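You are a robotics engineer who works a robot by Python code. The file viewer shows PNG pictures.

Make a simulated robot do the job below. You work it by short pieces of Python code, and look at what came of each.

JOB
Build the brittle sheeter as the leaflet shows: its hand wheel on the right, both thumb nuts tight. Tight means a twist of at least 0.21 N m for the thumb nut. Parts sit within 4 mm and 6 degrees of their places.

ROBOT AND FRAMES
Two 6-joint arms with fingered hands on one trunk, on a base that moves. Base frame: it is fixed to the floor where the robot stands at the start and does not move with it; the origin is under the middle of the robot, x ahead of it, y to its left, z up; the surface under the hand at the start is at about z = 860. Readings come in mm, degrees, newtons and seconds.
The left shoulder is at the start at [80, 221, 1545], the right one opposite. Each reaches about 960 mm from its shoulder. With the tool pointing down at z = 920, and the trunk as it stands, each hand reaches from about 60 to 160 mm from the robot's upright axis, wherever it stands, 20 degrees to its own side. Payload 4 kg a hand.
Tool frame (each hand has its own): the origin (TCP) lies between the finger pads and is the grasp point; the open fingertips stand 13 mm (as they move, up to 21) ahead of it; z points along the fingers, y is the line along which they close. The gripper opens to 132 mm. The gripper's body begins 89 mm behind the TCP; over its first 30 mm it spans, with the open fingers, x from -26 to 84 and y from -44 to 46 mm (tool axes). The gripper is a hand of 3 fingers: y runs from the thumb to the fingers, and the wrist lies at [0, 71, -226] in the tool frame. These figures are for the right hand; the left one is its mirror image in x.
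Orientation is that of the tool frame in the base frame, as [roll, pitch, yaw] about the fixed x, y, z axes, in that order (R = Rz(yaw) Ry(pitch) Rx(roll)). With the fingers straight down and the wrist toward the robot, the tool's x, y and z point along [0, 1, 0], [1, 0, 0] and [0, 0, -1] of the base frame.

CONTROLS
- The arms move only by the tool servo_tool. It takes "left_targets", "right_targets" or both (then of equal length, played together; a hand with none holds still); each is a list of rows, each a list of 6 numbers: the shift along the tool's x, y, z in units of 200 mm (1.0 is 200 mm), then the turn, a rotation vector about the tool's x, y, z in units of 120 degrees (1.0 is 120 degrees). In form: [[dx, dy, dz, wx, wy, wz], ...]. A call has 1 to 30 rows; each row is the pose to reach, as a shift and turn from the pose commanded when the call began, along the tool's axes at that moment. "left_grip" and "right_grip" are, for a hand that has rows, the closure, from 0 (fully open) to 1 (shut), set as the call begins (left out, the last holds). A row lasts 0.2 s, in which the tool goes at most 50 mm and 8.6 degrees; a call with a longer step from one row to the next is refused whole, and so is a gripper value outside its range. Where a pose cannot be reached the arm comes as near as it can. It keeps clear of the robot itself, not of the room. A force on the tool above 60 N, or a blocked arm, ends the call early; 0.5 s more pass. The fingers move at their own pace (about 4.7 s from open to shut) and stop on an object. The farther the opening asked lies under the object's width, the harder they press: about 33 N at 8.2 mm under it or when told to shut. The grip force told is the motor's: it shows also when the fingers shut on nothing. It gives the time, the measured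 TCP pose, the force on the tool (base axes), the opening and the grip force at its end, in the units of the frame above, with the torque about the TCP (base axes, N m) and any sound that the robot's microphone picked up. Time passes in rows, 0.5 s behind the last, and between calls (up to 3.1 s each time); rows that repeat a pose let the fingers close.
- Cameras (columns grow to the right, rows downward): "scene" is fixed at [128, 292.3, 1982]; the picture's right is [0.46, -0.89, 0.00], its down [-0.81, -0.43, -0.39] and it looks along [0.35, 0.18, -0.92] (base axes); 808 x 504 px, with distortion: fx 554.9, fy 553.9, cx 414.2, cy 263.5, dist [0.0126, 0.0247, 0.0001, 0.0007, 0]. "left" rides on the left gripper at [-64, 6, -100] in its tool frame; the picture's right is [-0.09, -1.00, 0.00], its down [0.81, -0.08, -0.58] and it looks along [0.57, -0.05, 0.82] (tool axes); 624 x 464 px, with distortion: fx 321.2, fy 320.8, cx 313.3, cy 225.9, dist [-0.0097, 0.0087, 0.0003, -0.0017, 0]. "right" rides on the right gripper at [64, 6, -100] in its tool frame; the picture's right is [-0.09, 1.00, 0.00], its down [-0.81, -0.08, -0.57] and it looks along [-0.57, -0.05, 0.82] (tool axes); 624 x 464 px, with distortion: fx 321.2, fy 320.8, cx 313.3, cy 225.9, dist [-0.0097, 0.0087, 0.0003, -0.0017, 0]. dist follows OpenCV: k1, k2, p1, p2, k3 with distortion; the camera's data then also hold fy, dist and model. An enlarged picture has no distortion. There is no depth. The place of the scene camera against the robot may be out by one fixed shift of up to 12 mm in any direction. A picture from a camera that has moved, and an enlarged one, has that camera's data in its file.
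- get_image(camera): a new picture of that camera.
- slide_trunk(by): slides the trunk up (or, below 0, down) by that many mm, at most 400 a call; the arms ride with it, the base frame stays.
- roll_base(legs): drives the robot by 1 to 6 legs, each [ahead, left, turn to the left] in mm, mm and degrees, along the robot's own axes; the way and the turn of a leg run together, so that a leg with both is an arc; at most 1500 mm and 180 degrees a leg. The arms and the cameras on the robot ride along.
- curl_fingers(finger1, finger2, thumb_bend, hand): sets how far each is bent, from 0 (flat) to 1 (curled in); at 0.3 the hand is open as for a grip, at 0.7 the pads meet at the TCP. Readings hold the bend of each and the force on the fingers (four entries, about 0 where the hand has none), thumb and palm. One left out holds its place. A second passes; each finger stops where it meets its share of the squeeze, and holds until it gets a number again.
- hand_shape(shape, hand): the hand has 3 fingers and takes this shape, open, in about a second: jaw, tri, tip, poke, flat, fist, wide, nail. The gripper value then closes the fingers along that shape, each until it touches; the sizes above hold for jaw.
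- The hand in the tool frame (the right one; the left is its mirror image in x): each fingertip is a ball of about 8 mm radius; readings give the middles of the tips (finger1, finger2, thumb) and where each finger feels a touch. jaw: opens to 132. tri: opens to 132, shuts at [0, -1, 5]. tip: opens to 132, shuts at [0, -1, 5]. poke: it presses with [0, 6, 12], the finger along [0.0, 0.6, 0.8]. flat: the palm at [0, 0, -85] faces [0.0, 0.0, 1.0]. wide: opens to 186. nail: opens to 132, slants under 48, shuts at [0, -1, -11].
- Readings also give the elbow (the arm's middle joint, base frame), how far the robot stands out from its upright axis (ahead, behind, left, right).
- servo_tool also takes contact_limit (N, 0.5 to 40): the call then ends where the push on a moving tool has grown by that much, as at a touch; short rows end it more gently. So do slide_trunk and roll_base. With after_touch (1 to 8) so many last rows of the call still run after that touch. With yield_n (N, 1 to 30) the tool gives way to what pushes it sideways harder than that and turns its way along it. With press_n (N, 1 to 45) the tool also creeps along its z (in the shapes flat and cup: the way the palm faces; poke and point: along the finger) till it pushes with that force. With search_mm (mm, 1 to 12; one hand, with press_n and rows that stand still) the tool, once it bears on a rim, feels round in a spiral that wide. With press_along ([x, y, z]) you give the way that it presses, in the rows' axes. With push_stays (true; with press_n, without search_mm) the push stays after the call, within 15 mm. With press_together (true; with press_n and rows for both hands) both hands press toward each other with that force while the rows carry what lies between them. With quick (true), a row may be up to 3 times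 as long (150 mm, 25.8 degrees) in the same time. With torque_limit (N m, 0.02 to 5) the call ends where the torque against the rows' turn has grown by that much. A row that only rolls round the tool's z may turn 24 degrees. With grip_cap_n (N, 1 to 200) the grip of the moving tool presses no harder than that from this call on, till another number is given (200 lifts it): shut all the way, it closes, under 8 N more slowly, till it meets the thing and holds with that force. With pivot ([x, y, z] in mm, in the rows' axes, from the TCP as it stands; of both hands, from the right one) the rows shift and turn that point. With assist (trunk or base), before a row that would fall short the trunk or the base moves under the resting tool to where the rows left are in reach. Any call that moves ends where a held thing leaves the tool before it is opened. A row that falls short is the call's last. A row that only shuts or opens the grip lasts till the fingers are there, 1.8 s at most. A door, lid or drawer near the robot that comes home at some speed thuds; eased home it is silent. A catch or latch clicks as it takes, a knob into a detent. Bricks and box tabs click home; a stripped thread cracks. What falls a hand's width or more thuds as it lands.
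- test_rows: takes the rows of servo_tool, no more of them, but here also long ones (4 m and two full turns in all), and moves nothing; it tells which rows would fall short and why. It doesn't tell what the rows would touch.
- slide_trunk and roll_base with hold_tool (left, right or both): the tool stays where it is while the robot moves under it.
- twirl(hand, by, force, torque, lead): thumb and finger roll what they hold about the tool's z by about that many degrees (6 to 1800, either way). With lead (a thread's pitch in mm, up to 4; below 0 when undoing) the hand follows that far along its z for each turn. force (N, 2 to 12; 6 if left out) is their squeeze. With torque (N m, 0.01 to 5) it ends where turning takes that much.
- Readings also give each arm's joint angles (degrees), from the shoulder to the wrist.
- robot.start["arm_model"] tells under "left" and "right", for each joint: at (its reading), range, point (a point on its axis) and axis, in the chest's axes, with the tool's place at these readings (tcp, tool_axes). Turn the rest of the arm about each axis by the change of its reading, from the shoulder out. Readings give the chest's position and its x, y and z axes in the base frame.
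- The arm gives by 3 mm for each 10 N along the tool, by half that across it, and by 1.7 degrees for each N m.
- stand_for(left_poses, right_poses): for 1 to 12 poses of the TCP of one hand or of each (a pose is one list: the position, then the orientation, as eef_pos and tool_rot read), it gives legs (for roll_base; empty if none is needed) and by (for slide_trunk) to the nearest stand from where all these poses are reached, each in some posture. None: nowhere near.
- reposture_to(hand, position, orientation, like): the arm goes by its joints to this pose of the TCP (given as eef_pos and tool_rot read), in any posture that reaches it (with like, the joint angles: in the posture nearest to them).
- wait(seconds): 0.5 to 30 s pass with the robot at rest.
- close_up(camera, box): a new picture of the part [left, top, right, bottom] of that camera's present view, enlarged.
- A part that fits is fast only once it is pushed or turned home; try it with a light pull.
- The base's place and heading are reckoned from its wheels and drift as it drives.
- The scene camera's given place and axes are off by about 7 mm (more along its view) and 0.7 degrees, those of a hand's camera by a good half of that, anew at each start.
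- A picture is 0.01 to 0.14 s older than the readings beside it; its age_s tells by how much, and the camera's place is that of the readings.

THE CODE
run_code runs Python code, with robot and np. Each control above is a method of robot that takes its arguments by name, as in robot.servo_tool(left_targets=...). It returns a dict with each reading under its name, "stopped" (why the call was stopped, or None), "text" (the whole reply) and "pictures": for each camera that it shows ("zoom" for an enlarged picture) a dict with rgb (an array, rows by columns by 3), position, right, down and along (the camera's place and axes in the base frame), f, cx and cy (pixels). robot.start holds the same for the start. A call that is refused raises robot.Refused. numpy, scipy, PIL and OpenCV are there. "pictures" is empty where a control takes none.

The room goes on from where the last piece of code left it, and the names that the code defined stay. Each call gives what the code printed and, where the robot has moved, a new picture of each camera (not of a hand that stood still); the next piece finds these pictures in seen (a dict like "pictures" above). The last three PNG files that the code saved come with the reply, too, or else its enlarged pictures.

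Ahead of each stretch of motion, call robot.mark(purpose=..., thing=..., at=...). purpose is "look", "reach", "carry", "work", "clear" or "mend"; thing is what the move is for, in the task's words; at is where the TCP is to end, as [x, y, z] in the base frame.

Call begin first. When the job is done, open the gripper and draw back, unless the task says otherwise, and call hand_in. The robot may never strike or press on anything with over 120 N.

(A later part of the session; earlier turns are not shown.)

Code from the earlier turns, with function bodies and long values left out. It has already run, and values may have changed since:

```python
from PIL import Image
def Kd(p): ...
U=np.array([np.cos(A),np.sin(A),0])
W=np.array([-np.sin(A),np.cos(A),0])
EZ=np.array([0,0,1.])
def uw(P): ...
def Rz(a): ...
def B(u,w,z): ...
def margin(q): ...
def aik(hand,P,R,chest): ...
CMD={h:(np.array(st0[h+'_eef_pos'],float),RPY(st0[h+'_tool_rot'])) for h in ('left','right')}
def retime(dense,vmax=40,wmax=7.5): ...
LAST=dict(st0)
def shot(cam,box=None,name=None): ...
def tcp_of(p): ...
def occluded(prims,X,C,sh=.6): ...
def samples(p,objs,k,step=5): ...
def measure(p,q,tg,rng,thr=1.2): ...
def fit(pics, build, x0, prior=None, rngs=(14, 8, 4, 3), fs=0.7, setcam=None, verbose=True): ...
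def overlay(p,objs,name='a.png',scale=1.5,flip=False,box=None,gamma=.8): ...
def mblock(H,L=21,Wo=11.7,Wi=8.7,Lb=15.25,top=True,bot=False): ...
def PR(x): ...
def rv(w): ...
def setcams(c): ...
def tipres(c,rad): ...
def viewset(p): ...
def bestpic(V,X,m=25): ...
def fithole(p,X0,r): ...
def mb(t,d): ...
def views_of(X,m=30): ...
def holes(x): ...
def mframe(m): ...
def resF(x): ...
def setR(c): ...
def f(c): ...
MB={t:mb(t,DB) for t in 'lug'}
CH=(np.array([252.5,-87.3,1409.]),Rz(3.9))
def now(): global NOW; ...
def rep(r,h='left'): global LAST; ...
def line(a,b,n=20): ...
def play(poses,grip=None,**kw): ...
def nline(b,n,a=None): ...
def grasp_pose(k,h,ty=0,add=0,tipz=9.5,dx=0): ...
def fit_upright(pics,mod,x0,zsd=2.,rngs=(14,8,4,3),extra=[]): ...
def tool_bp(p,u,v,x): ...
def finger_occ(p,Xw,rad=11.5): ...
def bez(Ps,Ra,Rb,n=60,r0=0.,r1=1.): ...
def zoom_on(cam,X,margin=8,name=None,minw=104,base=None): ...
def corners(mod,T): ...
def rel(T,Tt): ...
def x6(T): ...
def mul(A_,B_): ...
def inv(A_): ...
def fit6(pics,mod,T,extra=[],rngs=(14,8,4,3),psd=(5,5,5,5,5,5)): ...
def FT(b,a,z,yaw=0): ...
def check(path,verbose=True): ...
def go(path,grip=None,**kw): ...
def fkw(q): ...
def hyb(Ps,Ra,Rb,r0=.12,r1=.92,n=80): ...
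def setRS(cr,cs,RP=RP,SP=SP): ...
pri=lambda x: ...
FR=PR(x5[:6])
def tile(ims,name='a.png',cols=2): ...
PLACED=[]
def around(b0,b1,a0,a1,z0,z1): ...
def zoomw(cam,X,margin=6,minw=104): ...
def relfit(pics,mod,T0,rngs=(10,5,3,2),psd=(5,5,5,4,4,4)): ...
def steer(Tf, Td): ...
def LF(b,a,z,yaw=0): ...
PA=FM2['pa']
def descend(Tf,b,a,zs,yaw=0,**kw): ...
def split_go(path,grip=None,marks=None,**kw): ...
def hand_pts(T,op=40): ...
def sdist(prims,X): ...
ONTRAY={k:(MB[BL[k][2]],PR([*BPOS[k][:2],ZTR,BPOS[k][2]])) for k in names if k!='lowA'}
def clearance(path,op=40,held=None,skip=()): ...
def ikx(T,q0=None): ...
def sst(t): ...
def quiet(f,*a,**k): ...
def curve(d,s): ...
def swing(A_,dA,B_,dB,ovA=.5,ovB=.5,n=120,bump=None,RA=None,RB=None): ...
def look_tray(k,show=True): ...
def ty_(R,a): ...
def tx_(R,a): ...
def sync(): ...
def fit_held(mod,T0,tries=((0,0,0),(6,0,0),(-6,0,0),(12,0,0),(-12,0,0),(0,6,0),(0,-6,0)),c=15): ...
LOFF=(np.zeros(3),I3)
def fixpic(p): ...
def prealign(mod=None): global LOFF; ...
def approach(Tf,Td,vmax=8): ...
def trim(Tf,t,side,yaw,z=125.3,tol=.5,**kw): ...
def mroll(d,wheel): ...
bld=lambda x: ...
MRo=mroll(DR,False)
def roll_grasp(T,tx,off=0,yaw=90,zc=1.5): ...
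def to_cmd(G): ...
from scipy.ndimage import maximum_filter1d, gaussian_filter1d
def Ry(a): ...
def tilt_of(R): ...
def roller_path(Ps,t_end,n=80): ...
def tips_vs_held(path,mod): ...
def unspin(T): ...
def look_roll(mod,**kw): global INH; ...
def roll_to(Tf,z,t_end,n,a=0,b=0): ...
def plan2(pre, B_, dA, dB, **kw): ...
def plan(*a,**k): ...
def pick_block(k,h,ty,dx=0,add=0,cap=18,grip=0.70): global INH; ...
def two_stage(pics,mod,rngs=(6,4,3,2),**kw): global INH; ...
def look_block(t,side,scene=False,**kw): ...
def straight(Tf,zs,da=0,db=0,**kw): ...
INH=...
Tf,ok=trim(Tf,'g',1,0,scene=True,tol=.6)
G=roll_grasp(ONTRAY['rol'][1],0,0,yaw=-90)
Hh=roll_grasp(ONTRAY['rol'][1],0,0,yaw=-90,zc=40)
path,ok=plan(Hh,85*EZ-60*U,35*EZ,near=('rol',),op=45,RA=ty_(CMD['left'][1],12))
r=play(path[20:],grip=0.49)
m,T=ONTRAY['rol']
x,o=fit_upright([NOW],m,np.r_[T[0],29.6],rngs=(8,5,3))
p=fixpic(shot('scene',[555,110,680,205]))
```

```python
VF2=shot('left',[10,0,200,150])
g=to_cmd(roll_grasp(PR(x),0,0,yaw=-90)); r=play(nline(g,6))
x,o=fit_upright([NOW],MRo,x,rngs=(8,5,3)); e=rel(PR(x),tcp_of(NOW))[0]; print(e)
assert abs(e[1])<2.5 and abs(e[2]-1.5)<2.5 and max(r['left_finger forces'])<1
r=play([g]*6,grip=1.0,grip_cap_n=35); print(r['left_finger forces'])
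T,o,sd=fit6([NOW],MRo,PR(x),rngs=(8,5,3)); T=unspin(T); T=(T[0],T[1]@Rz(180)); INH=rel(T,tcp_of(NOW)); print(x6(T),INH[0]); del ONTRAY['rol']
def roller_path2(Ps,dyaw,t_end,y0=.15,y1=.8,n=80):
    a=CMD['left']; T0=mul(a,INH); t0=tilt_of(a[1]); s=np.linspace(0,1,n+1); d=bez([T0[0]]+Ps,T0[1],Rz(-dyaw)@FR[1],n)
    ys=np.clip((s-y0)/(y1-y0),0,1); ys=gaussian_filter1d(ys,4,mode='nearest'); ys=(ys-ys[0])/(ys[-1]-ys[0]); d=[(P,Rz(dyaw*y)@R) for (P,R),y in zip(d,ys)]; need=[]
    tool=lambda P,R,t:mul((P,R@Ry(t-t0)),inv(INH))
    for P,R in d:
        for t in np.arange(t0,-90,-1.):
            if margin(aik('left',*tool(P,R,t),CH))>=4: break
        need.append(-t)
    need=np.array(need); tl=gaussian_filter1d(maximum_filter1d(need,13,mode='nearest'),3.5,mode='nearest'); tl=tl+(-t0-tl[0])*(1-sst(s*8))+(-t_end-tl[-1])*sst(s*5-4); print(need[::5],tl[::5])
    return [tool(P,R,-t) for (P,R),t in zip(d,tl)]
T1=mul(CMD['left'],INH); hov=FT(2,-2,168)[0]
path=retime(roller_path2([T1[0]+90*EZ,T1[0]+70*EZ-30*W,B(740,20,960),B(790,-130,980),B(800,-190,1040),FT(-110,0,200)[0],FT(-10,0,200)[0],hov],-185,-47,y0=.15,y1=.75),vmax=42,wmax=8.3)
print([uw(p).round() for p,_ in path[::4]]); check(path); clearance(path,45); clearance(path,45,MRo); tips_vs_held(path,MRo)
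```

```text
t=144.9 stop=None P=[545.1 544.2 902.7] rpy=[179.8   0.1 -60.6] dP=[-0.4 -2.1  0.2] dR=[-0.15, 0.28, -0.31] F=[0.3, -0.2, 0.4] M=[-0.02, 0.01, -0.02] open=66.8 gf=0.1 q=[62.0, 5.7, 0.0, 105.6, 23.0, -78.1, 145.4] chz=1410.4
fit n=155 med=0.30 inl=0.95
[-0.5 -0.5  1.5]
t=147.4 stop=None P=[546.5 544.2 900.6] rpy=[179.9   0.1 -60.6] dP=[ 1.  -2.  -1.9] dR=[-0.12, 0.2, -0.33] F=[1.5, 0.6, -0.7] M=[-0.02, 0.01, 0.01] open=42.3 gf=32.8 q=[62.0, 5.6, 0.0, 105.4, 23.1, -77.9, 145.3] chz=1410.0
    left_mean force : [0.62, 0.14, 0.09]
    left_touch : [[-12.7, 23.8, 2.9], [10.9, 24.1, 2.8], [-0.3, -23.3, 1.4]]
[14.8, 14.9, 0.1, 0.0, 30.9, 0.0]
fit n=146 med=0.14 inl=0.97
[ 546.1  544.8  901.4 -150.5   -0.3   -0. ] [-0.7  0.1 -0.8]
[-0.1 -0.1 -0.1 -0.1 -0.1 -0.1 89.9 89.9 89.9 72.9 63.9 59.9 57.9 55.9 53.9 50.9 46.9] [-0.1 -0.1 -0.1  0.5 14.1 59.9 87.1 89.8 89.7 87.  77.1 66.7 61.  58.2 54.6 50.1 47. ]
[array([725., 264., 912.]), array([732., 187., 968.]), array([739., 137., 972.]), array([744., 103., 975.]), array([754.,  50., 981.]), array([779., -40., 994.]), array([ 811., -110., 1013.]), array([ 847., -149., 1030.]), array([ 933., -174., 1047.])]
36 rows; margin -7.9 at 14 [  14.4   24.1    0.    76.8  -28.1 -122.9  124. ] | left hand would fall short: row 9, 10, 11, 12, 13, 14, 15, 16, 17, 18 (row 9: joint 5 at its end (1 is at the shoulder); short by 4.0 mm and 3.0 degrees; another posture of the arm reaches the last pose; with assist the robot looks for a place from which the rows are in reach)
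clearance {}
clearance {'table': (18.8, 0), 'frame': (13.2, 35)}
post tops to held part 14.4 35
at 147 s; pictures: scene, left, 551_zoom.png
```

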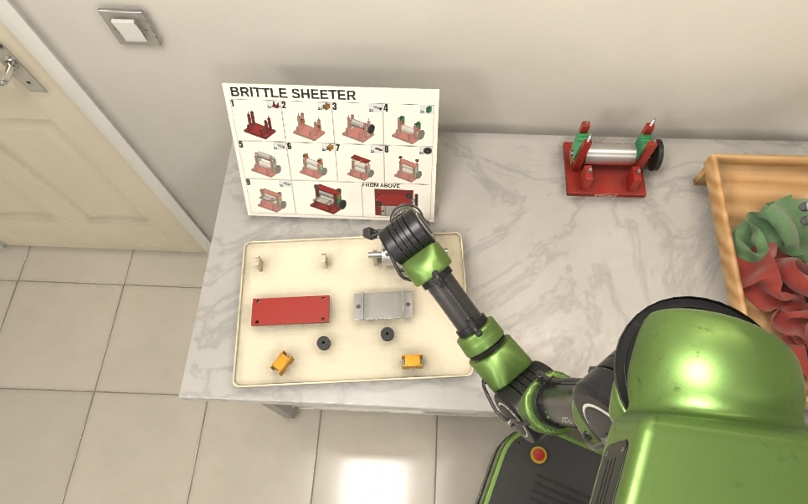

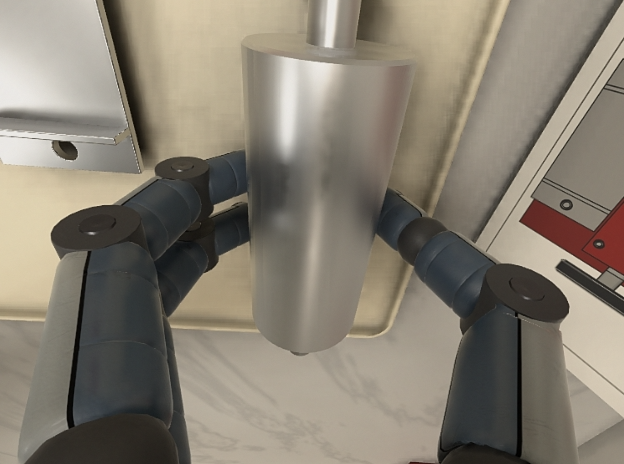

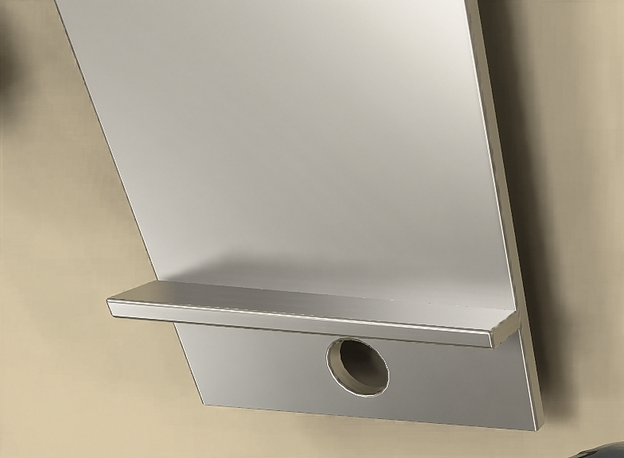

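```python
a=CMD['left']; Ht=mul((hov,FR[1]@Ry(-47)),inv(INH))
path=retime(hyb([a[0],a[0]+100*EZ,a[0]+90*EZ-30*W,B(760,20,990),B(810,-130,1010),B(830,-190,1050),FT(-100,0,205)[0],FT(-10,0,205)[0],Ht[0]],a[1],Ht[1],r0=.08,r1=.99),vmax=42,wmax=8.3)
print([uw(p).round() for p,_ in path[::4]],[round(np.degrees(np.arcsin(R[2,0]))) for _,R in path[::2]]); ok=check(path); c1=clearance(path,45); c2=clearance(path,45,MRo); tips_vs_held(path,MRo)
```

```text
[array([725., 264., 912.]), array([733., 212., 978.]), array([749., 129., 993.]), array([ 770.,   44., 1003.]), array([ 798.,  -45., 1016.]), array([ 851., -139., 1039.]), array([ 973., -174., 1042.])] [0, -3, -12, -19, -25, -28, -30, -30, -29, -25, -20, -11, -2, 0]
27 rows; margin 3.6 at 25 [   3.8   31.7    0.    86.7   -2.1 -111.4   16.5] | every row is in reach
clearance {}
clearance {'table': (18.9, 0), 'frame': (13.2, 26)}
post tops to held part 14.4 26
at 147 s; pictures: scene
```

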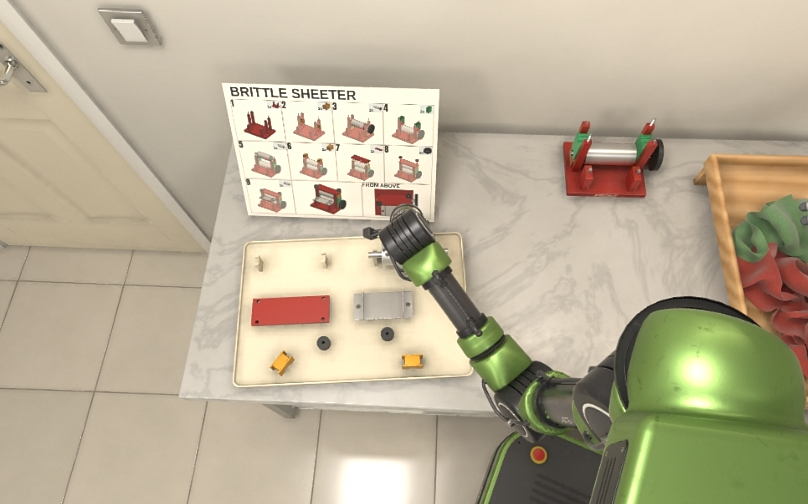

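```python
def look_roll(mod,**kw):
    global INH
    prealign(mod); T0=mul(LOFF,mul(tcp_of(NOW),INH))
    pics=[fixpic(dict(NOW)),fixpic(shot('left',[200,0,440,175])),zoomw('right',corners(mod,T0)),zoomw('right',around(-85,55,-88,88,0,140),2),zoomw('scene',np.vstack([corners(mod,T0),around(-85,55,-88,0,0,100)]),2)]
    Tf,ob=two_stage(pics,mod,**kw); q=pics[0]; Tf=unspin(Tf); INH=rel(mul(q['_n'],rel(mul(FR,Tf),q['fix'])),tcp_of(q)); print(x6(Tf))
    tile([overlay(pics[4],ob[:2],None,.8),overlay(pics[2],ob[:2],None,.8,True)])
    return Tf
robot.mark(purpose='carry',thing='plain roller',at=FT(0,0,99)[0].tolist())
r=split_go(path); T,o,sd=fit6([NOW],MRo,mul(tcp_of(NOW),INH),rngs=(8,5,3)); INH=rel(T,tcp_of(NOW)); print(INH[0])
Tf=look_roll(MRo)
```

```text
t=153.4 stop=None P=[ 966.4  256.1 1025.9] rpy=[133.4  -0.3 114.4] dP=[-0.6 -3.5 -0.8] dR=[0.09, 0.18, -0.2] F=[-0.4, -0.8, -5.9] M=[0.01, 0.02, -0.01] open=42.2 gf=32.7 q=[3.4, 31.1, 0.0, 86.7, -2.4, -111.4, 16.2] chz=1409.8
    left_touch : [[-11.8, 22.8, 3.4], [11.0, 22.8, 2.9], [0.5, -22.8, 0.7]]
fit n=153 med=0.19 inl=0.90
[-0.7 -0.3 -0.8]
prealign [ 1.3 -0.5  1.5 -0.2 -0.  -0.4]
fit n=1805 med=0.31 inl=0.87
cam offs [-0.13, -0.07, 0.04, -0.1, -0.11, -0.02] [-0.0, -0.1, 0.0] [-0.2, 0.0, 0.5, -0.0, 0.1, -0.0]
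part in frame (b,-a,z,yaw,roll,pitch) [-0.47, 0.03, 165.76, -0.07, 0.12, -42.45] sd [0.12, 0.12, 0.13, 0.78, 1.71, 0.09]
[ -0.5   0.  165.8   0.    0.1   0. ]
at 153 s; pictures: scene, left, a.png
```

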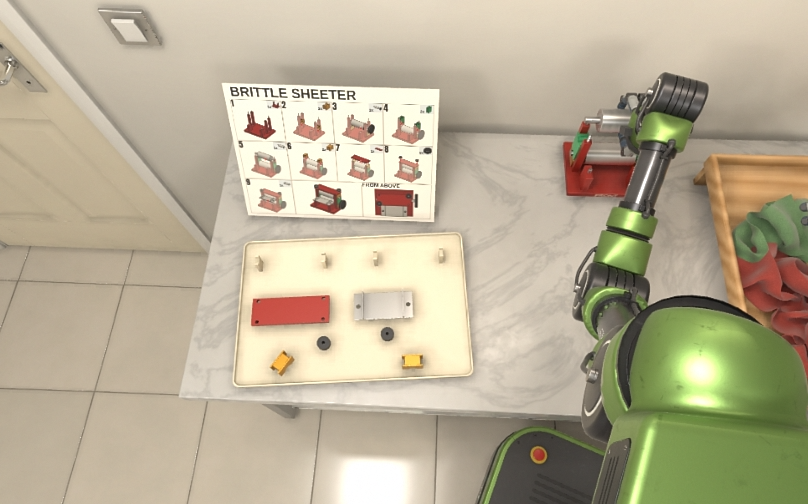

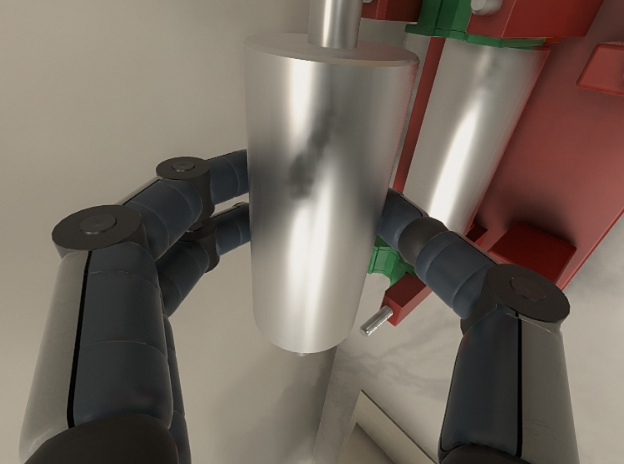

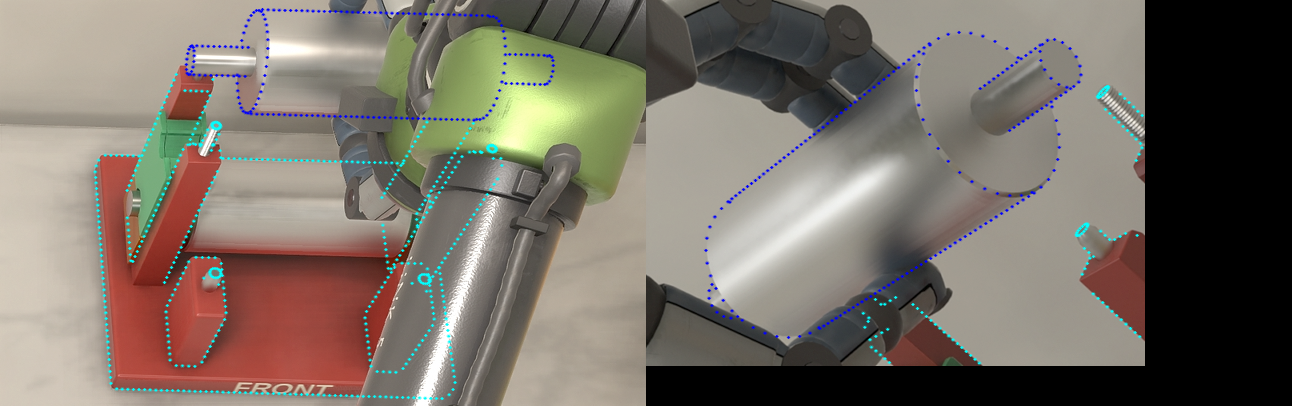

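```python
t0=tilt_of(CMD['left'][1]); zs=list(np.linspace(163,106,13))+[103,101,99.5,98.3,97.3]
path=[steer(Tf,(np.array([0,-.3,z]),Ry((-37-t0)*np.clip((166-z)/62,0,1)))) for z in zs]; assert check(path); clearance(path,58)
r=play(path,contact_limit=5); Tf=look_roll(MRo)
```

```text
18 rows; margin 4.1 at 0 [   4.1   32.4    0.    84.4   -2.  -110.9   15.9] | every row is in reach
clearance {'placed2': (2.1, 17)}
t=157.3 stop=None P=[966.6 255.5 955.8] rpy=[143.   -0.2 114.6] dP=[-0.5 -3.7 -2.2] dR=[0.11, 0.05, -0.01] F=[0.5, 0.3, -3.6] M=[-0.01, 0.0, 0.02] open=42.2 gf=33.1 q=[4.4, 34.2, 0.0, 72.5, 0.8, -109.3, 16.5] chz=1409.8
    left_touch : [[-12.1, 24.1, 3.1], [10.8, 22.8, 3.0], [-0.9, -22.8, 0.7]]
prealign [ 0.8 -0.5 -1.5 -0.2 -0.1 -0.3]
fit n=1997 med=0.32 inl=0.89
cam offs [-0.02, -0.01, 0.01, -0.01, 0.0, -0.0] [-0.0, -0.1, 0.0] [-0.0, 0.0, 0.1, -0.0, 0.0, -0.0]
part in frame (b,-a,z,yaw,roll,pitch) [-0.03, -0.89, 98.7, 0.12, 0.03, 9.54] sd [0.08, 0.08, 0.1, 1.67, 3.63, 0.09]
[-0.  -0.9 98.7  0.1  0.   0. ]
at 157 s; pictures: scene, left, a.png
```

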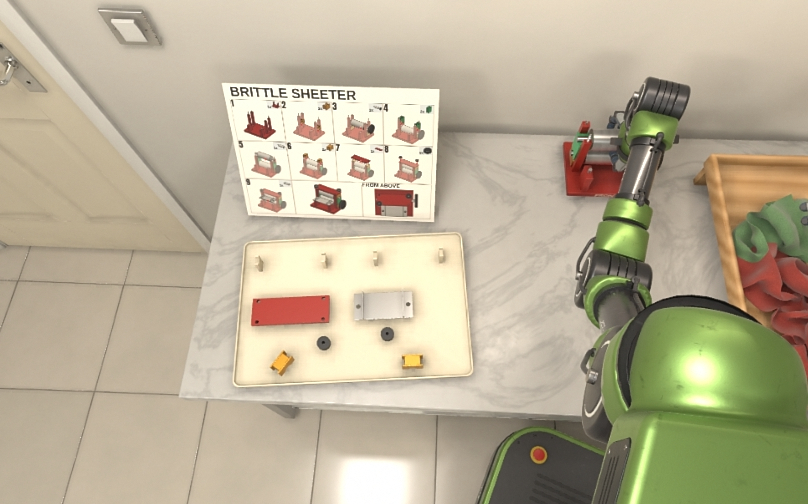

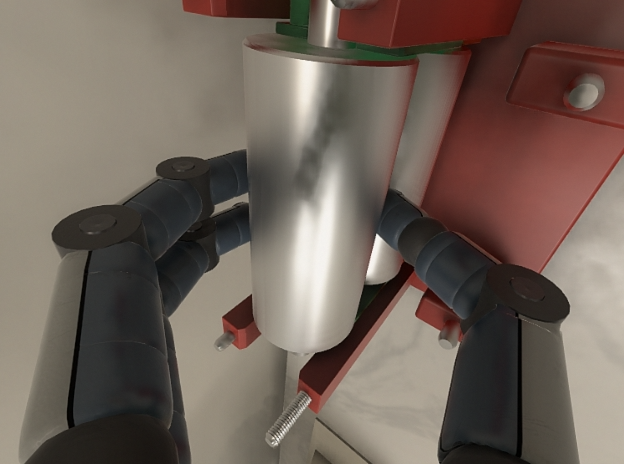

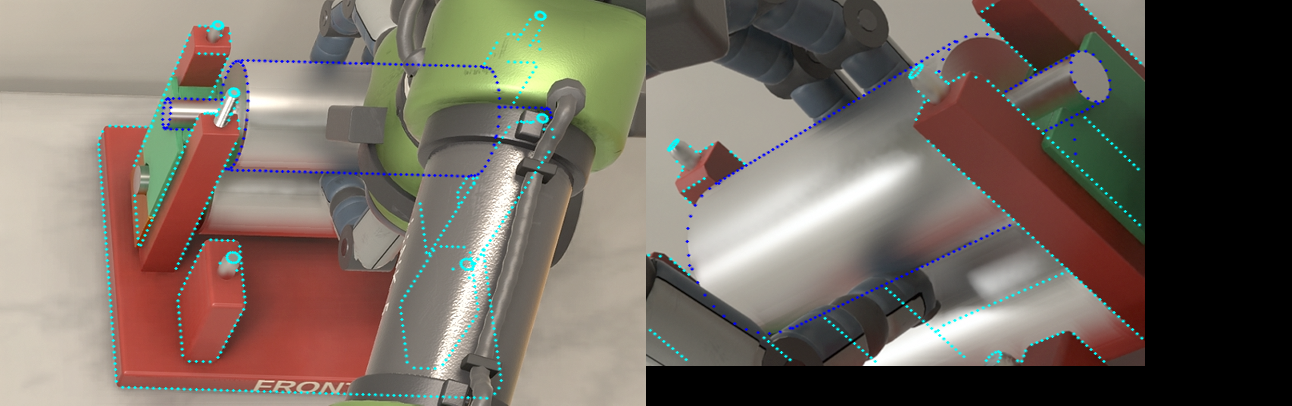

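```python
robot.mark(purpose='clear',thing='plain roller',at=(CMD['left'][0]+50*EZ-50*U).tolist())
r=play([CMD['left']]*2,grip=0.54)
PLACED.append((MRo,LF(0,.5,98.6)))
G=grasp_pose('upA',21,0,tipz=4); Hh=(G[0]+24*EZ,G[1])
a=CMD['left']; pre=(a[0]-a[1]@[0,0,32],tx_(a[1],-6))
path,ok=plan2(pre,Hh,25*EZ-75*U,45*EZ,near=('upA',),op=58,RA=tx_(a[1],-18))
if ok:
    robot.mark(purpose='reach',thing='first upper bearing block',at=G[0].tolist())
    r=split_go(path); x=look_tray('upA')
    p=fixpic(shot('scene',[555,110,680,205])); Image.fromarray(p['rgb'][:,100:700]).save('b.png')
```

```text
t=158.6 stop=None P=[966.6 256.  955.6] rpy=[143.   -0.1 114.5] dP=[-0.5 -3.2 -2.4] dR=[-0.03, 0.02, -0.12] F=[-0.6, 0.1, 0.1] M=[0.01, 0.02, 0.01] open=60.0 gf=0.0 q=[4.4, 34.2, 0.0, 72.1, 0.8, -109.1, 16.4] chz=1409.1
    left_mean force : [0.07, 0.17, -0.53]
bump (10, 0, 0) pen 0 {'placed5': (7.5, 0), 'upA': (21.5, 27)} [[966, -174, 989], [867, -56, 1004], [767, 106, 997], [651, 195, 986], [558, 233, 968], [497, 247, 942]]
29 rows; margin 5.2 at 1 [   3.8   29.3    0.    83.8   -1.1 -109.8   16.5] | every row is in reach
clearance {'placed2': (4.3, 0), 'placed5': (2.1, 0), 'upA': (21.5, 28)}
t=165.0 stop=None P=[345.8 433.1 912.5] rpy=[179.9   0.1 -60.9] dP=[-0.  -0.8  0.7] dR=[0.06, 0.16, -0.29] F=[-0.6, -0.2, 0.6] M=[-0.03, 0.0, 0.01] open=60.1 gf=0.0 q=[93.3, -15.8, 0.0, 129.1, 36.8, -94.7, 121.1] chz=1409.9
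fit n=59 med=0.32 inl=0.95
fit n=226 med=0.33 inl=0.95
upA was [346.2 434.1 862.8 -60.6] now [348.3 433.8 861.6 -60.6]
at 165 s; pictures: scene, left, a.png, b.png
```

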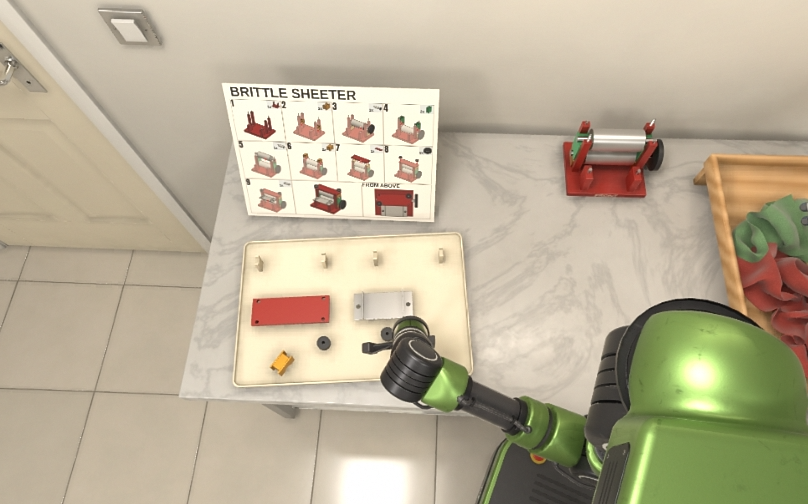

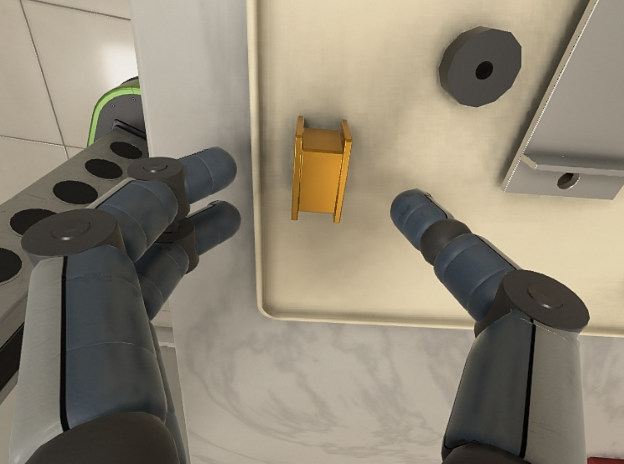

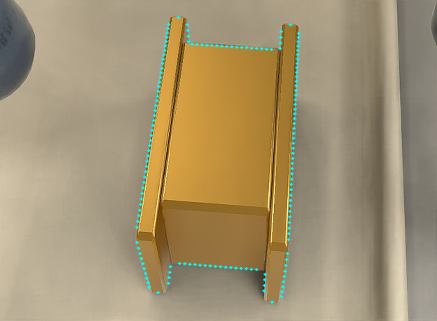

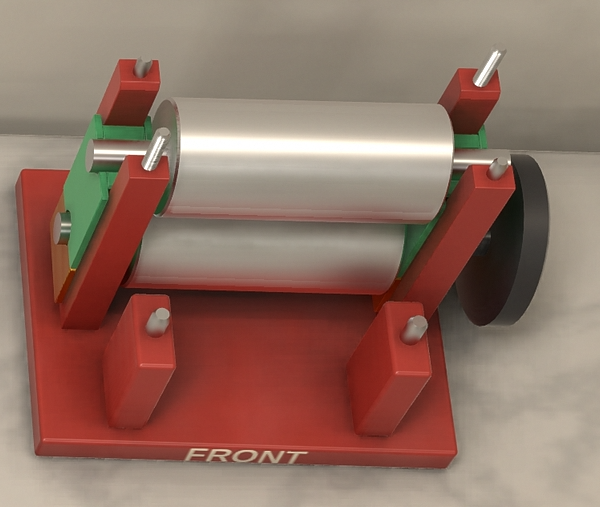

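```python
VN1=shot('left',[425,15,535,115]); VF3=shot('left',[490,100,624,215])
pick_block('upA',21,0)
Ht=mul(FT(2,PA-2,155,180),inv(INH))
path,ok=plan(Ht,70*EZ,15*EZ-25*U,op=23,held=MB['u'],near=('wall',)); print(plan.txt.split('\n')[1])
if plan.pen<200 and 'every row' in plan.txt:
    robot.mark(purpose='carry',thing='first upper bearing block',at=mul(FT(0,PA,109,180),inv(INH))[0].tolist())
    r=split_go(path); INH=fit_held(MB['u'],mul(tcp_of(NOW),INH)); Tf=look_block('u',1)
```

```text
t=166.3 stop=None P=[347.3 433.6 886.3] rpy=[179.7   0.  -60.5] dP=[-0.8 -0.8  0.4] dR=[-0.08, 0.43, -0.23] F=[-0.5, -0.2, -0.9] M=[0.02, -0.01, 0.01] open=39.8 gf=0.0 q=[92.8, -16.9, 0.0, 125.4, 36.2, -90.4, 119.1] chz=1409.9
fit n=68 med=0.22 inl=1.00
fit n=228 med=0.45 inl=0.92
upA was [348.3 433.8 861.6 -60.6] now [348.2 433.5 861.4 -60.6]
centring error [ 0.6 -0.6 -0.2]
t=168.3 stop=None P=[347.3 433.6 885.7] rpy=[179.7   0.  -60.5] dP=[-0.8 -0.8 -0.2] dR=[-0.07, 0.45, -0.23] F=[1.2, -0.1, -0.6] M=[0.01, 0.03, -0.03] open=20.2 gf=17.7 q=[92.8, -16.9, 0.0, 125.4, 36.2, -90.3, 119.0] chz=1409.9
    left_mean force : [0.02, -0.17, 0.12]
    left_touch : [[-11.8, 12.1, 5.0], [11.1, 11.6, 4.5], [0.1, -11.7, 3.2]]
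[8.6, 9.3, 0.0, 0.0, 17.7, 0.0]
score 0.88 [348.1 433.7 862.  -60.4   1.9   1.1]
bump (28, 0, 0) pen 135 {'table': (1.5, 0), 'frame': (9.3, 16), 'wall': (14.5, 21), 'placed5': (15.8, 17)} [[499, 247, 896], [575, 158, 985], [747, 48, 969], [906, -96, 988], [983, -242, 1046]]
22 rows; margin 4.4 at 5 [  69.7  -16.5    0.   142.6   37.  -100.2  124.6] | every row is in reach
t=173.2 stop=None P=[ 995.   193.7 1035.4] rpy=[ 177.3   -1.5 -155.8] dP=[-0.7 -3.9 -2.7] dR=[0.47, 0.31, -0.28] F=[-0.2, 0.8, -2.6] M=[0.02, 0.01, -0.01] open=19.5 gf=17.8 q=[5.9, 53.6, 0.0, 51.0, 36.6, -94.1, 111.0] chz=1409.4
    left_touch : [[-12.2, 12.1, 5.4], [12.4, 11.9, 5.0], [0.1, -11.2, 4.7]]
score 0.94 [ 994.   193.3 1011.5 -155.7   -1.4   -0.9]
prealign [ 1.2 -1.8  0.7  0.   0.1 -0.3]
fit n=1448 med=0.32 inl=0.89
cam offs [0.09, 0.05, 0.44, -0.13, 0.03, 0.03] [0.1, 0.2, -0.1] [0.0, 0.0, 0.0, 0.0, 0.0, 0.0]
part in frame (b,-a,z,yaw,roll,pitch) [0.74, -66.05, 152.19, 179.77, -1.18, -1.5] sd [0.09, 0.09, 0.12, 0.21, 0.3, 0.11]
at 173 s; pictures: scene, left, a.png
```

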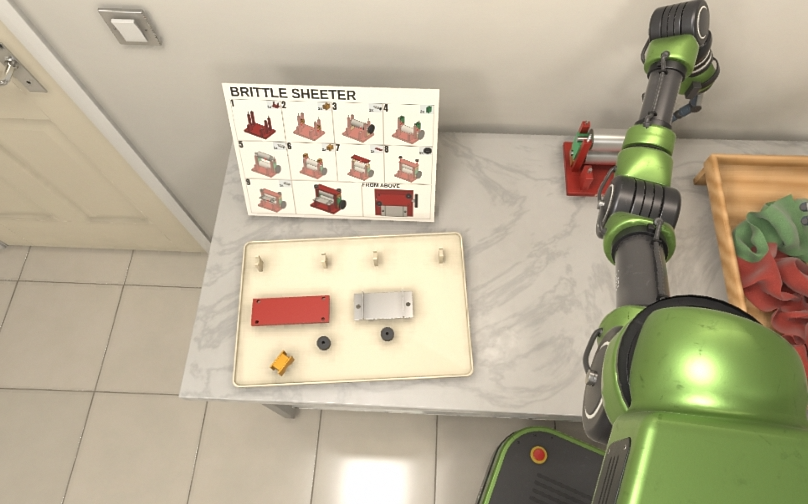

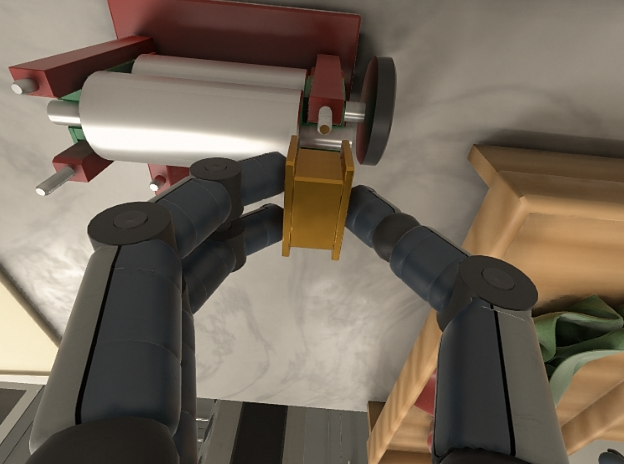

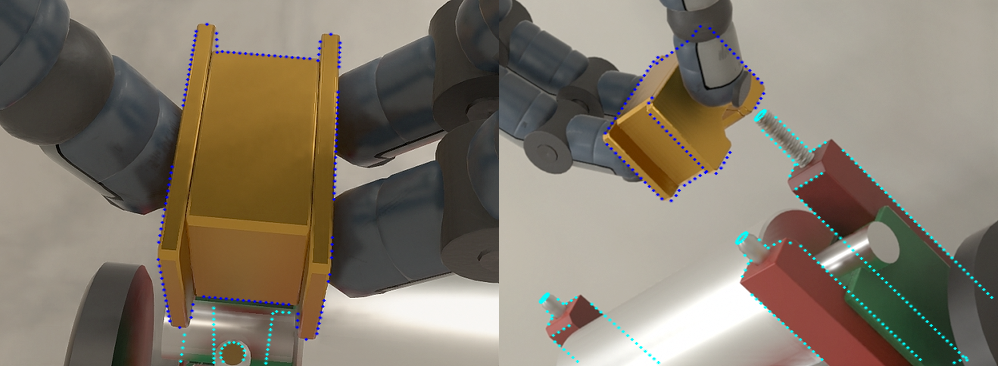

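```python
def insert_upper(Tf,side):
    r=approach(Tf,LF(0,side*PA,126,180)); Tf=look_block('u',side)
    Tf,ok=trim(Tf,'u',side,180,tol=.6)
    if not ok: raise RuntimeError('not centred')
    Tt=mul(Tf,inv(INH)); tips=[Tt[0]+Tt[1]@t for t in LAST['left_fingertips']]; tips=[t for t in tips if abs(t[1])<PA]
    room=min(t[2]-(98.6+np.sqrt(33.2**2-t[0]**2)) for t in tips); ze=Tf[0][2]-room+1.2; print('room',room,'end',ze)
    r=straight(Tf,[124,122.5]+list(np.linspace(120,ze,4)),da=.6*(Tf[0][1]+side*PA),db=-.6*Tf[0][0],contact_limit=4)
    return look_block('u',side),r
Tf,r=insert_upper(Tf,1)
```

```text
7 rows; margin 22.2 at 0 [  6.6  55.    0.   48.2  37.1 -92.8 109.9] | every row is in reach
t=174.8 stop=None P=[ 994.2  193.3 1009.3] rpy=[ 178.8   -0.2 -155.4] dP=[-0.5 -2.8 -2.6] dR=[0.15, 0.43, -0.09] F=[0.1, 0.4, -1.3] M=[-0.03, -0.02, -0.03] open=19.5 gf=18.0 q=[6.1, 50.8, 0.0, 51.8, 37.4, -90.8, 109.1] chz=1409.4
    left_touch : [[-12.2, 12.3, 4.3], [10.7, 12.5, 4.5], [-0.1, -11.3, 3.3]]
prealign [ 1.2 -1.5  0.8 -0.1  0.1 -0.2]
fit n=1376 med=0.33 inl=0.89
cam offs [0.13, 0.06, 0.5, -0.06, 0.05, 0.04] [0.1, 0.1, -0.1] [0.0, 0.0, 0.0, 0.0, 0.0, 0.0]
part in frame (b,-a,z,yaw,roll,pitch) [-0.14, -67.42, 125.89, -179.82, -0.11, 0.27] sd [0.09, 0.08, 0.13, 0.21, 0.3, 0.1]
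room 15.704531387227405 end 111.38971298918786
t=176.4 stop=None P=[994.1 192.2 994.9] rpy=[ 178.8   -0.2 -155.3] dP=[-0.7 -3.9 -2.5] dR=[0.13, 0.4, -0.06] F=[-0.4, -0.8, -0.4] M=[0.03, 0.03, -0.02] open=19.5 gf=18.2 q=[6.1, 50.6, 0.0, 49.8, 37.4, -89.1, 107.8] chz=1409.4
    left_touch : [[-11.8, 11.8, 5.3], [10.6, 12.0, 5.9], [0.2, -10.5, 4.1]]
prealign [ 1.1 -2.6 -0.   0.2 -0.  -0.2]
fit n=1336 med=0.33 inl=0.89
cam offs [0.14, 0.1, 0.4, -0.08, 0.09, 0.0] [0.1, 0.2, -0.2] [0.0, 0.0, 0.0, 0.0, 0.0, 0.0]
part in frame (b,-a,z,yaw,roll,pitch) [0.43, -67.49, 112.89, -179.87, -0.16, -0.43] sd [0.1, 0.1, 0.1, 0.23, 0.29, 0.1]
at 176 s; pictures: scene, left, a.png
```

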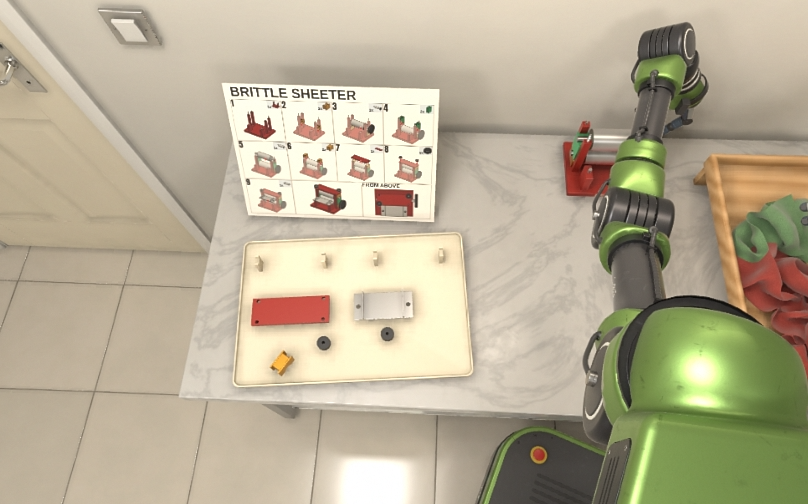

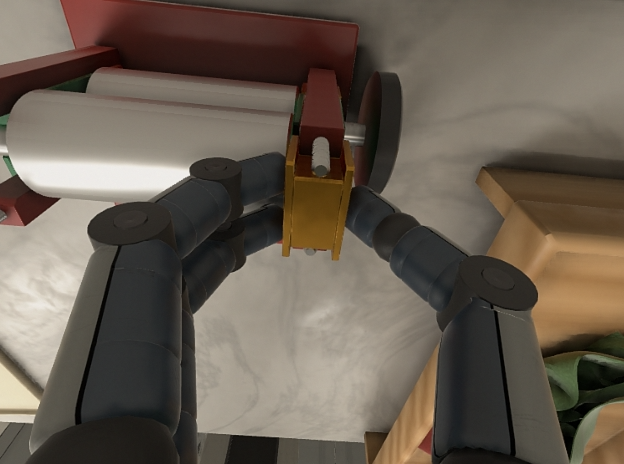

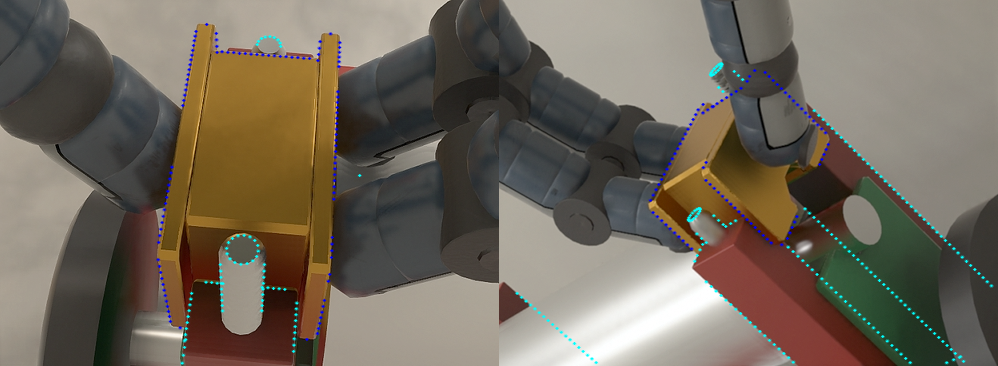

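```python
def look_placed(mod,T,cams=('left','right'),name='a.png',**kw):
    prealign(); Tw=mul(FR,T); X=np.vstack([corners(mod,Tw),corners(mod,(Tw[0]+25*EZ,Tw[1]))]); pics=[]
    for c in cams: pics+=[zoomw(c,X,8),zoomw(c,around(-85,55,-88,88,0,140),2) if c!='left' else fixpic(dict(NOW))]
    PLACED.append((mod,T))
    try: quiet(relfit,pics,None,None,rngs=(12,6,3))
    finally: PLACED.pop()
    for p in pics: p['_b']=p['fix']
    Tf,ob=relfit(pics,mod,Tw,**kw); tile([overlay(p,ob[1:2],None,.8,p['cam']!='scene') for p in pics[::2]],name); return Tf
robot.mark(purpose='clear',thing='first upper bearing block',at=(CMD['left'][0]+40*EZ).tolist())
r=play([CMD['left']]*2,grip=0.70)
Tu=look_placed(MB['u'],LF(0,PA,98.6,180))
```

```text
t=178.2 stop=None P=[993.6 193.  996. ] rpy=[ 178.7    0.  -155.3] dP=[-1.2 -3.  -1.5] dR=[0.36, 0.26, -0.06] F=[-0.4, 0.1, 3.0] M=[0.13, 0.0, 0.01] open=41.3 gf=0.1 q=[6.2, 50.6, 0.0, 49.8, 37.2, -89.1, 107.8] chz=1410.0
    left_mean force : [0.07, -0.24, 1.66]
    left_touch : [[-6.9, 30.9, 15.7], None, None]
prealign [ 1.1 -2.4  0.9  0.   0.  -0.1]
fit n=1139 med=0.31 inl=0.89
cam offs [0.02, -0.0, -0.06, -0.09, 0.11, -0.04] [0.0, 0.0, -0.0] [0.0, 0.0, 0.0, 0.0, 0.0, 0.0]
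part in frame (b,-a,z,yaw,roll,pitch) [-0.2, -67.28, 98.69, -179.94, 0.09, 0.25] sd [0.13, 0.15, 0.11, 0.35, 0.38, 0.17]
at 178 s; pictures: scene, left, a.png
```

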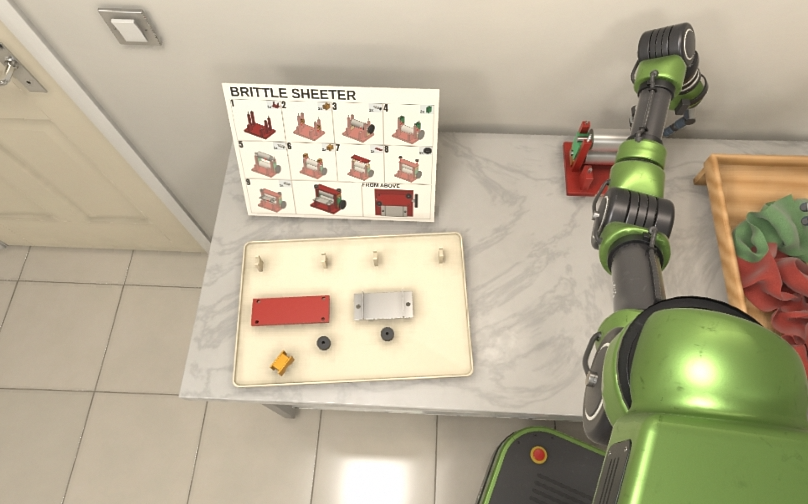

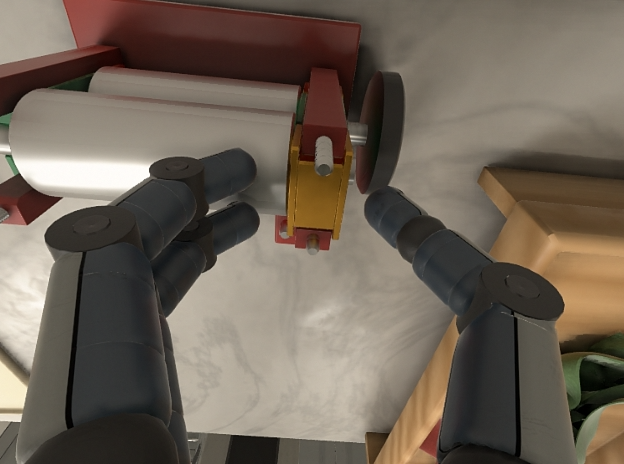

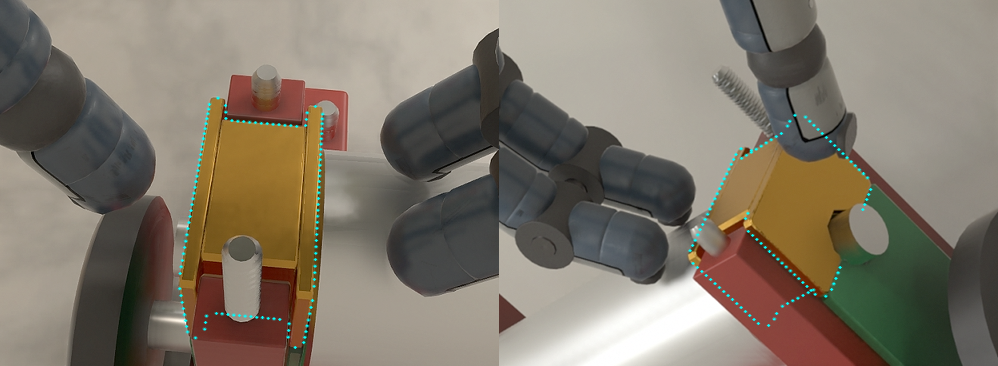

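```python
PLACED.append((MB['u'],LF(0,PA,98.7,180)))
G=grasp_pose('upB',21,0,tipz=4); Hh=(G[0]+24*EZ,G[1]); print(aik('left',*G,CH))
path,ok=plan(Hh,45*EZ-40*U,40*EZ,near=('upB','wall')); print(plan.txt.split('\n')[1])
if plan.pen<200 and 'every row' in plan.txt:
    robot.mark(purpose='reach',thing='second upper bearing block',at=G[0].tolist())
    r=split_go(path); x=look_tray('upB')
```

```text
[ 98.   14.2   0.   92.3  13.4 -68.8 159.9]
bump (28, 0, 0) pen 0 {'wall': (18.9, 0), 'frame': (12.4, 4), 'placed5': (6.5, 0), 'placed6': (9.4, 0), 'upB': (14.6, 25)} [[984, -243, 1008], [923, -106, 1001], [817, 81, 976], [690, 247, 974], [570, 424, 957], [486, 505, 912]]
26 rows; margin 9.0 at 24 [ 98.   15.3   0.   96.3  13.  -73.8 161.1] | every row is in reach
t=184.0 stop=None P=[227.2 663.7 913.2] rpy=[-180.    -0.    -7.9] dP=[0.3 0.9 1.4] dR=[0.02, -0.05, -0.23] F=[0.0, -0.1, 0.5] M=[0.0, 0.03, 0.0] open=38.1 gf=0.1 q=[98.4, 14.7, 0.0, 95.5, 13.6, -72.3, 160.1] chz=1409.1
fit n=62 med=0.23 inl=0.97
fit n=226 med=0.36 inl=0.97
upB was [227.  663.3 862.8  -7.7] now [226.7 665.1 862.3  -7.6]
at 184 s; pictures: scene, left, a.png
```

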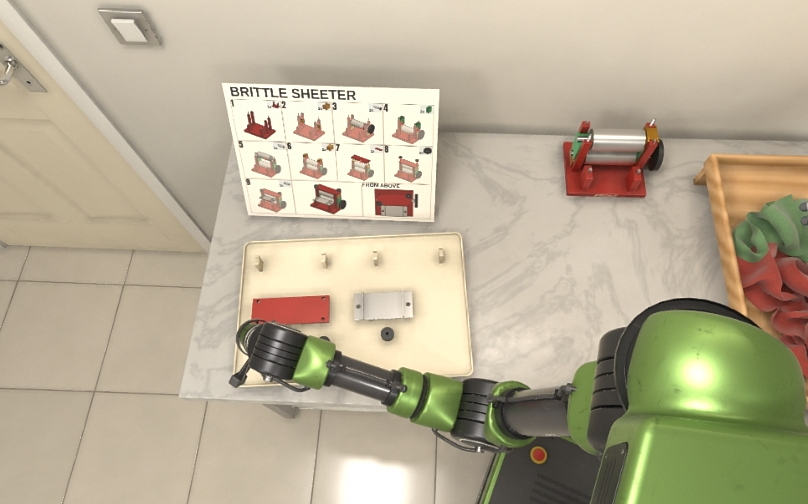

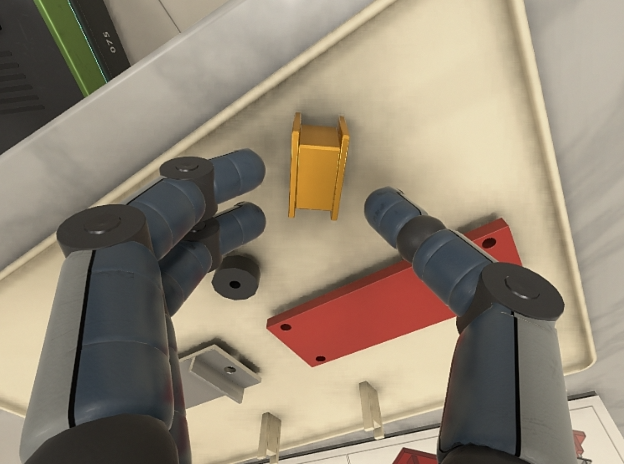

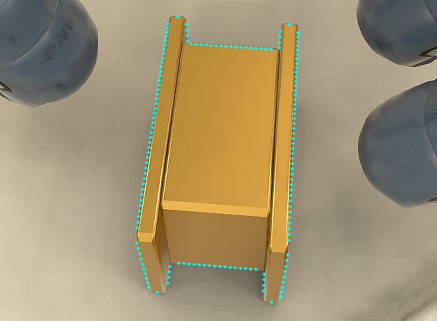

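```python
V6=dict(top=shot('left',[260,210,530,375]),nut=shot('left',[190,240,285,315]),feed=shot('left',[170,335,270,415]))
pick_block('upB',21,0)
V7=dict(top=shot('left',[250,250,580,420]),a=shot('left',[160,270,380,450]))
Ht=mul(FT(2,-PA-2,155,180),inv(INH))
path,ok=plan(Ht,70*EZ,15*EZ-25*U,op=23,held=MB['u'],near=('wall',)); print(plan.txt.split('\n')[1])
if plan.pen<200 and 'every row' in plan.txt:
    robot.mark(purpose='carry',thing='second upper bearing block',at=mul(FT(0,-PA,111,180),inv(INH))[0].tolist())
    r=split_go(path); INH=fit_held(MB['u'],mul(tcp_of(NOW),INH)); Tf=look_block('u',-1)
Image.fromarray(V7['a']['rgb'][::-1,::-1]).save('b.png')
```

```text
t=185.3 stop=None P=[227.  664.1 885.8] rpy=[-179.9   -0.    -7.9] dP=[ 0.6  0.3 -0.2] dR=[0.14, -0.07, -0.45] F=[-0.4, -0.6, -0.4] M=[-0.02, -0.01, 0.04] open=38.1 gf=0.0 q=[98.5, 14.0, 0.0, 92.1, 14.0, -68.3, 159.0] chz=1409.1
fit n=68 med=0.18 inl=0.97
fit n=228 med=0.38 inl=0.94
upB was [226.7 665.1 862.3  -7.6] now [227.4 664.8 861.   -7.6]
centring error [ 0.3 -0.4 -0.2]
t=187.2 stop=None P=[226.9 664.1 885.5] rpy=[-179.9    0.    -7.9] dP=[ 0.5  0.2 -0.5] dR=[0.16, -0.05, -0.44] F=[0.3, 0.4, 0.5] M=[0.01, -0.02, 0.0] open=18.4 gf=18.0 q=[98.5, 13.9, 0.0, 92.1, 14.0, -68.2, 158.9] chz=1409.1
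    left_mean force : [0.15, -0.39, 0.36]
    left_touch : [[-11.7, 11.9, 6.3], [10.8, 11.9, 4.9], [-0.2, -10.3, 3.8]]
[9.2, 8.5, 0.0, 0.1, 17.4, 0.1]
score 0.9 [227.4 664.8 861.2  -7.7   1.6   1.4]
bump (28, 0, 0) pen 147 {'table': (1.1, 0), 'wall': (12.7, 23), 'frame': (13.6, 23)} [[486, 506, 896], [580, 396, 963], [688, 238, 976], [831, 104, 982], [952, -72, 1038]]
24 rows; margin 7.6 at 21 [  18.8   47.     0.    65.9   40.8 -107.4  107.9] | every row is in reach
t=192.5 stop=None P=[ 938.5  317.9 1037.7] rpy=[ 178.2   -1.8 -155.9] dP=[-1.  -2.8 -0.7] dR=[0.38, 0.23, -0.35] F=[-0.2, 0.2, -1.9] M=[-0.01, -0.05, 0.01] open=18.8 gf=17.7 q=[18.0, 49.3, 0.0, 59.4, 39.9, -104.4, 104.7] chz=1409.6
    left_touch : [[-12.2, 12.0, 5.2], [11.4, 11.7, 5.3], [-0.3, -10.2, 3.8]]
score 0.96 [ 937.4  317.2 1013.7 -155.6   -0.3   -1.4]
prealign [ 0.3 -0.4  0.7  0.   0.1 -0.3]
fit n=1411 med=0.32 inl=0.91
cam offs [0.02, 0.01, 0.09, -0.03, -0.0, 0.0] [0.1, 0.0, -0.1] [0.0, 0.0, 0.0, 0.0, 0.0, 0.0]
part in frame (b,-a,z,yaw,roll,pitch) [1.1, 68.62, 153.91, 179.72, -0.11, -2.21] sd [0.09, 0.1, 0.13, 0.19, 0.3, 0.11]
at 192 s; pictures: scene, left, a.png, b.png
```

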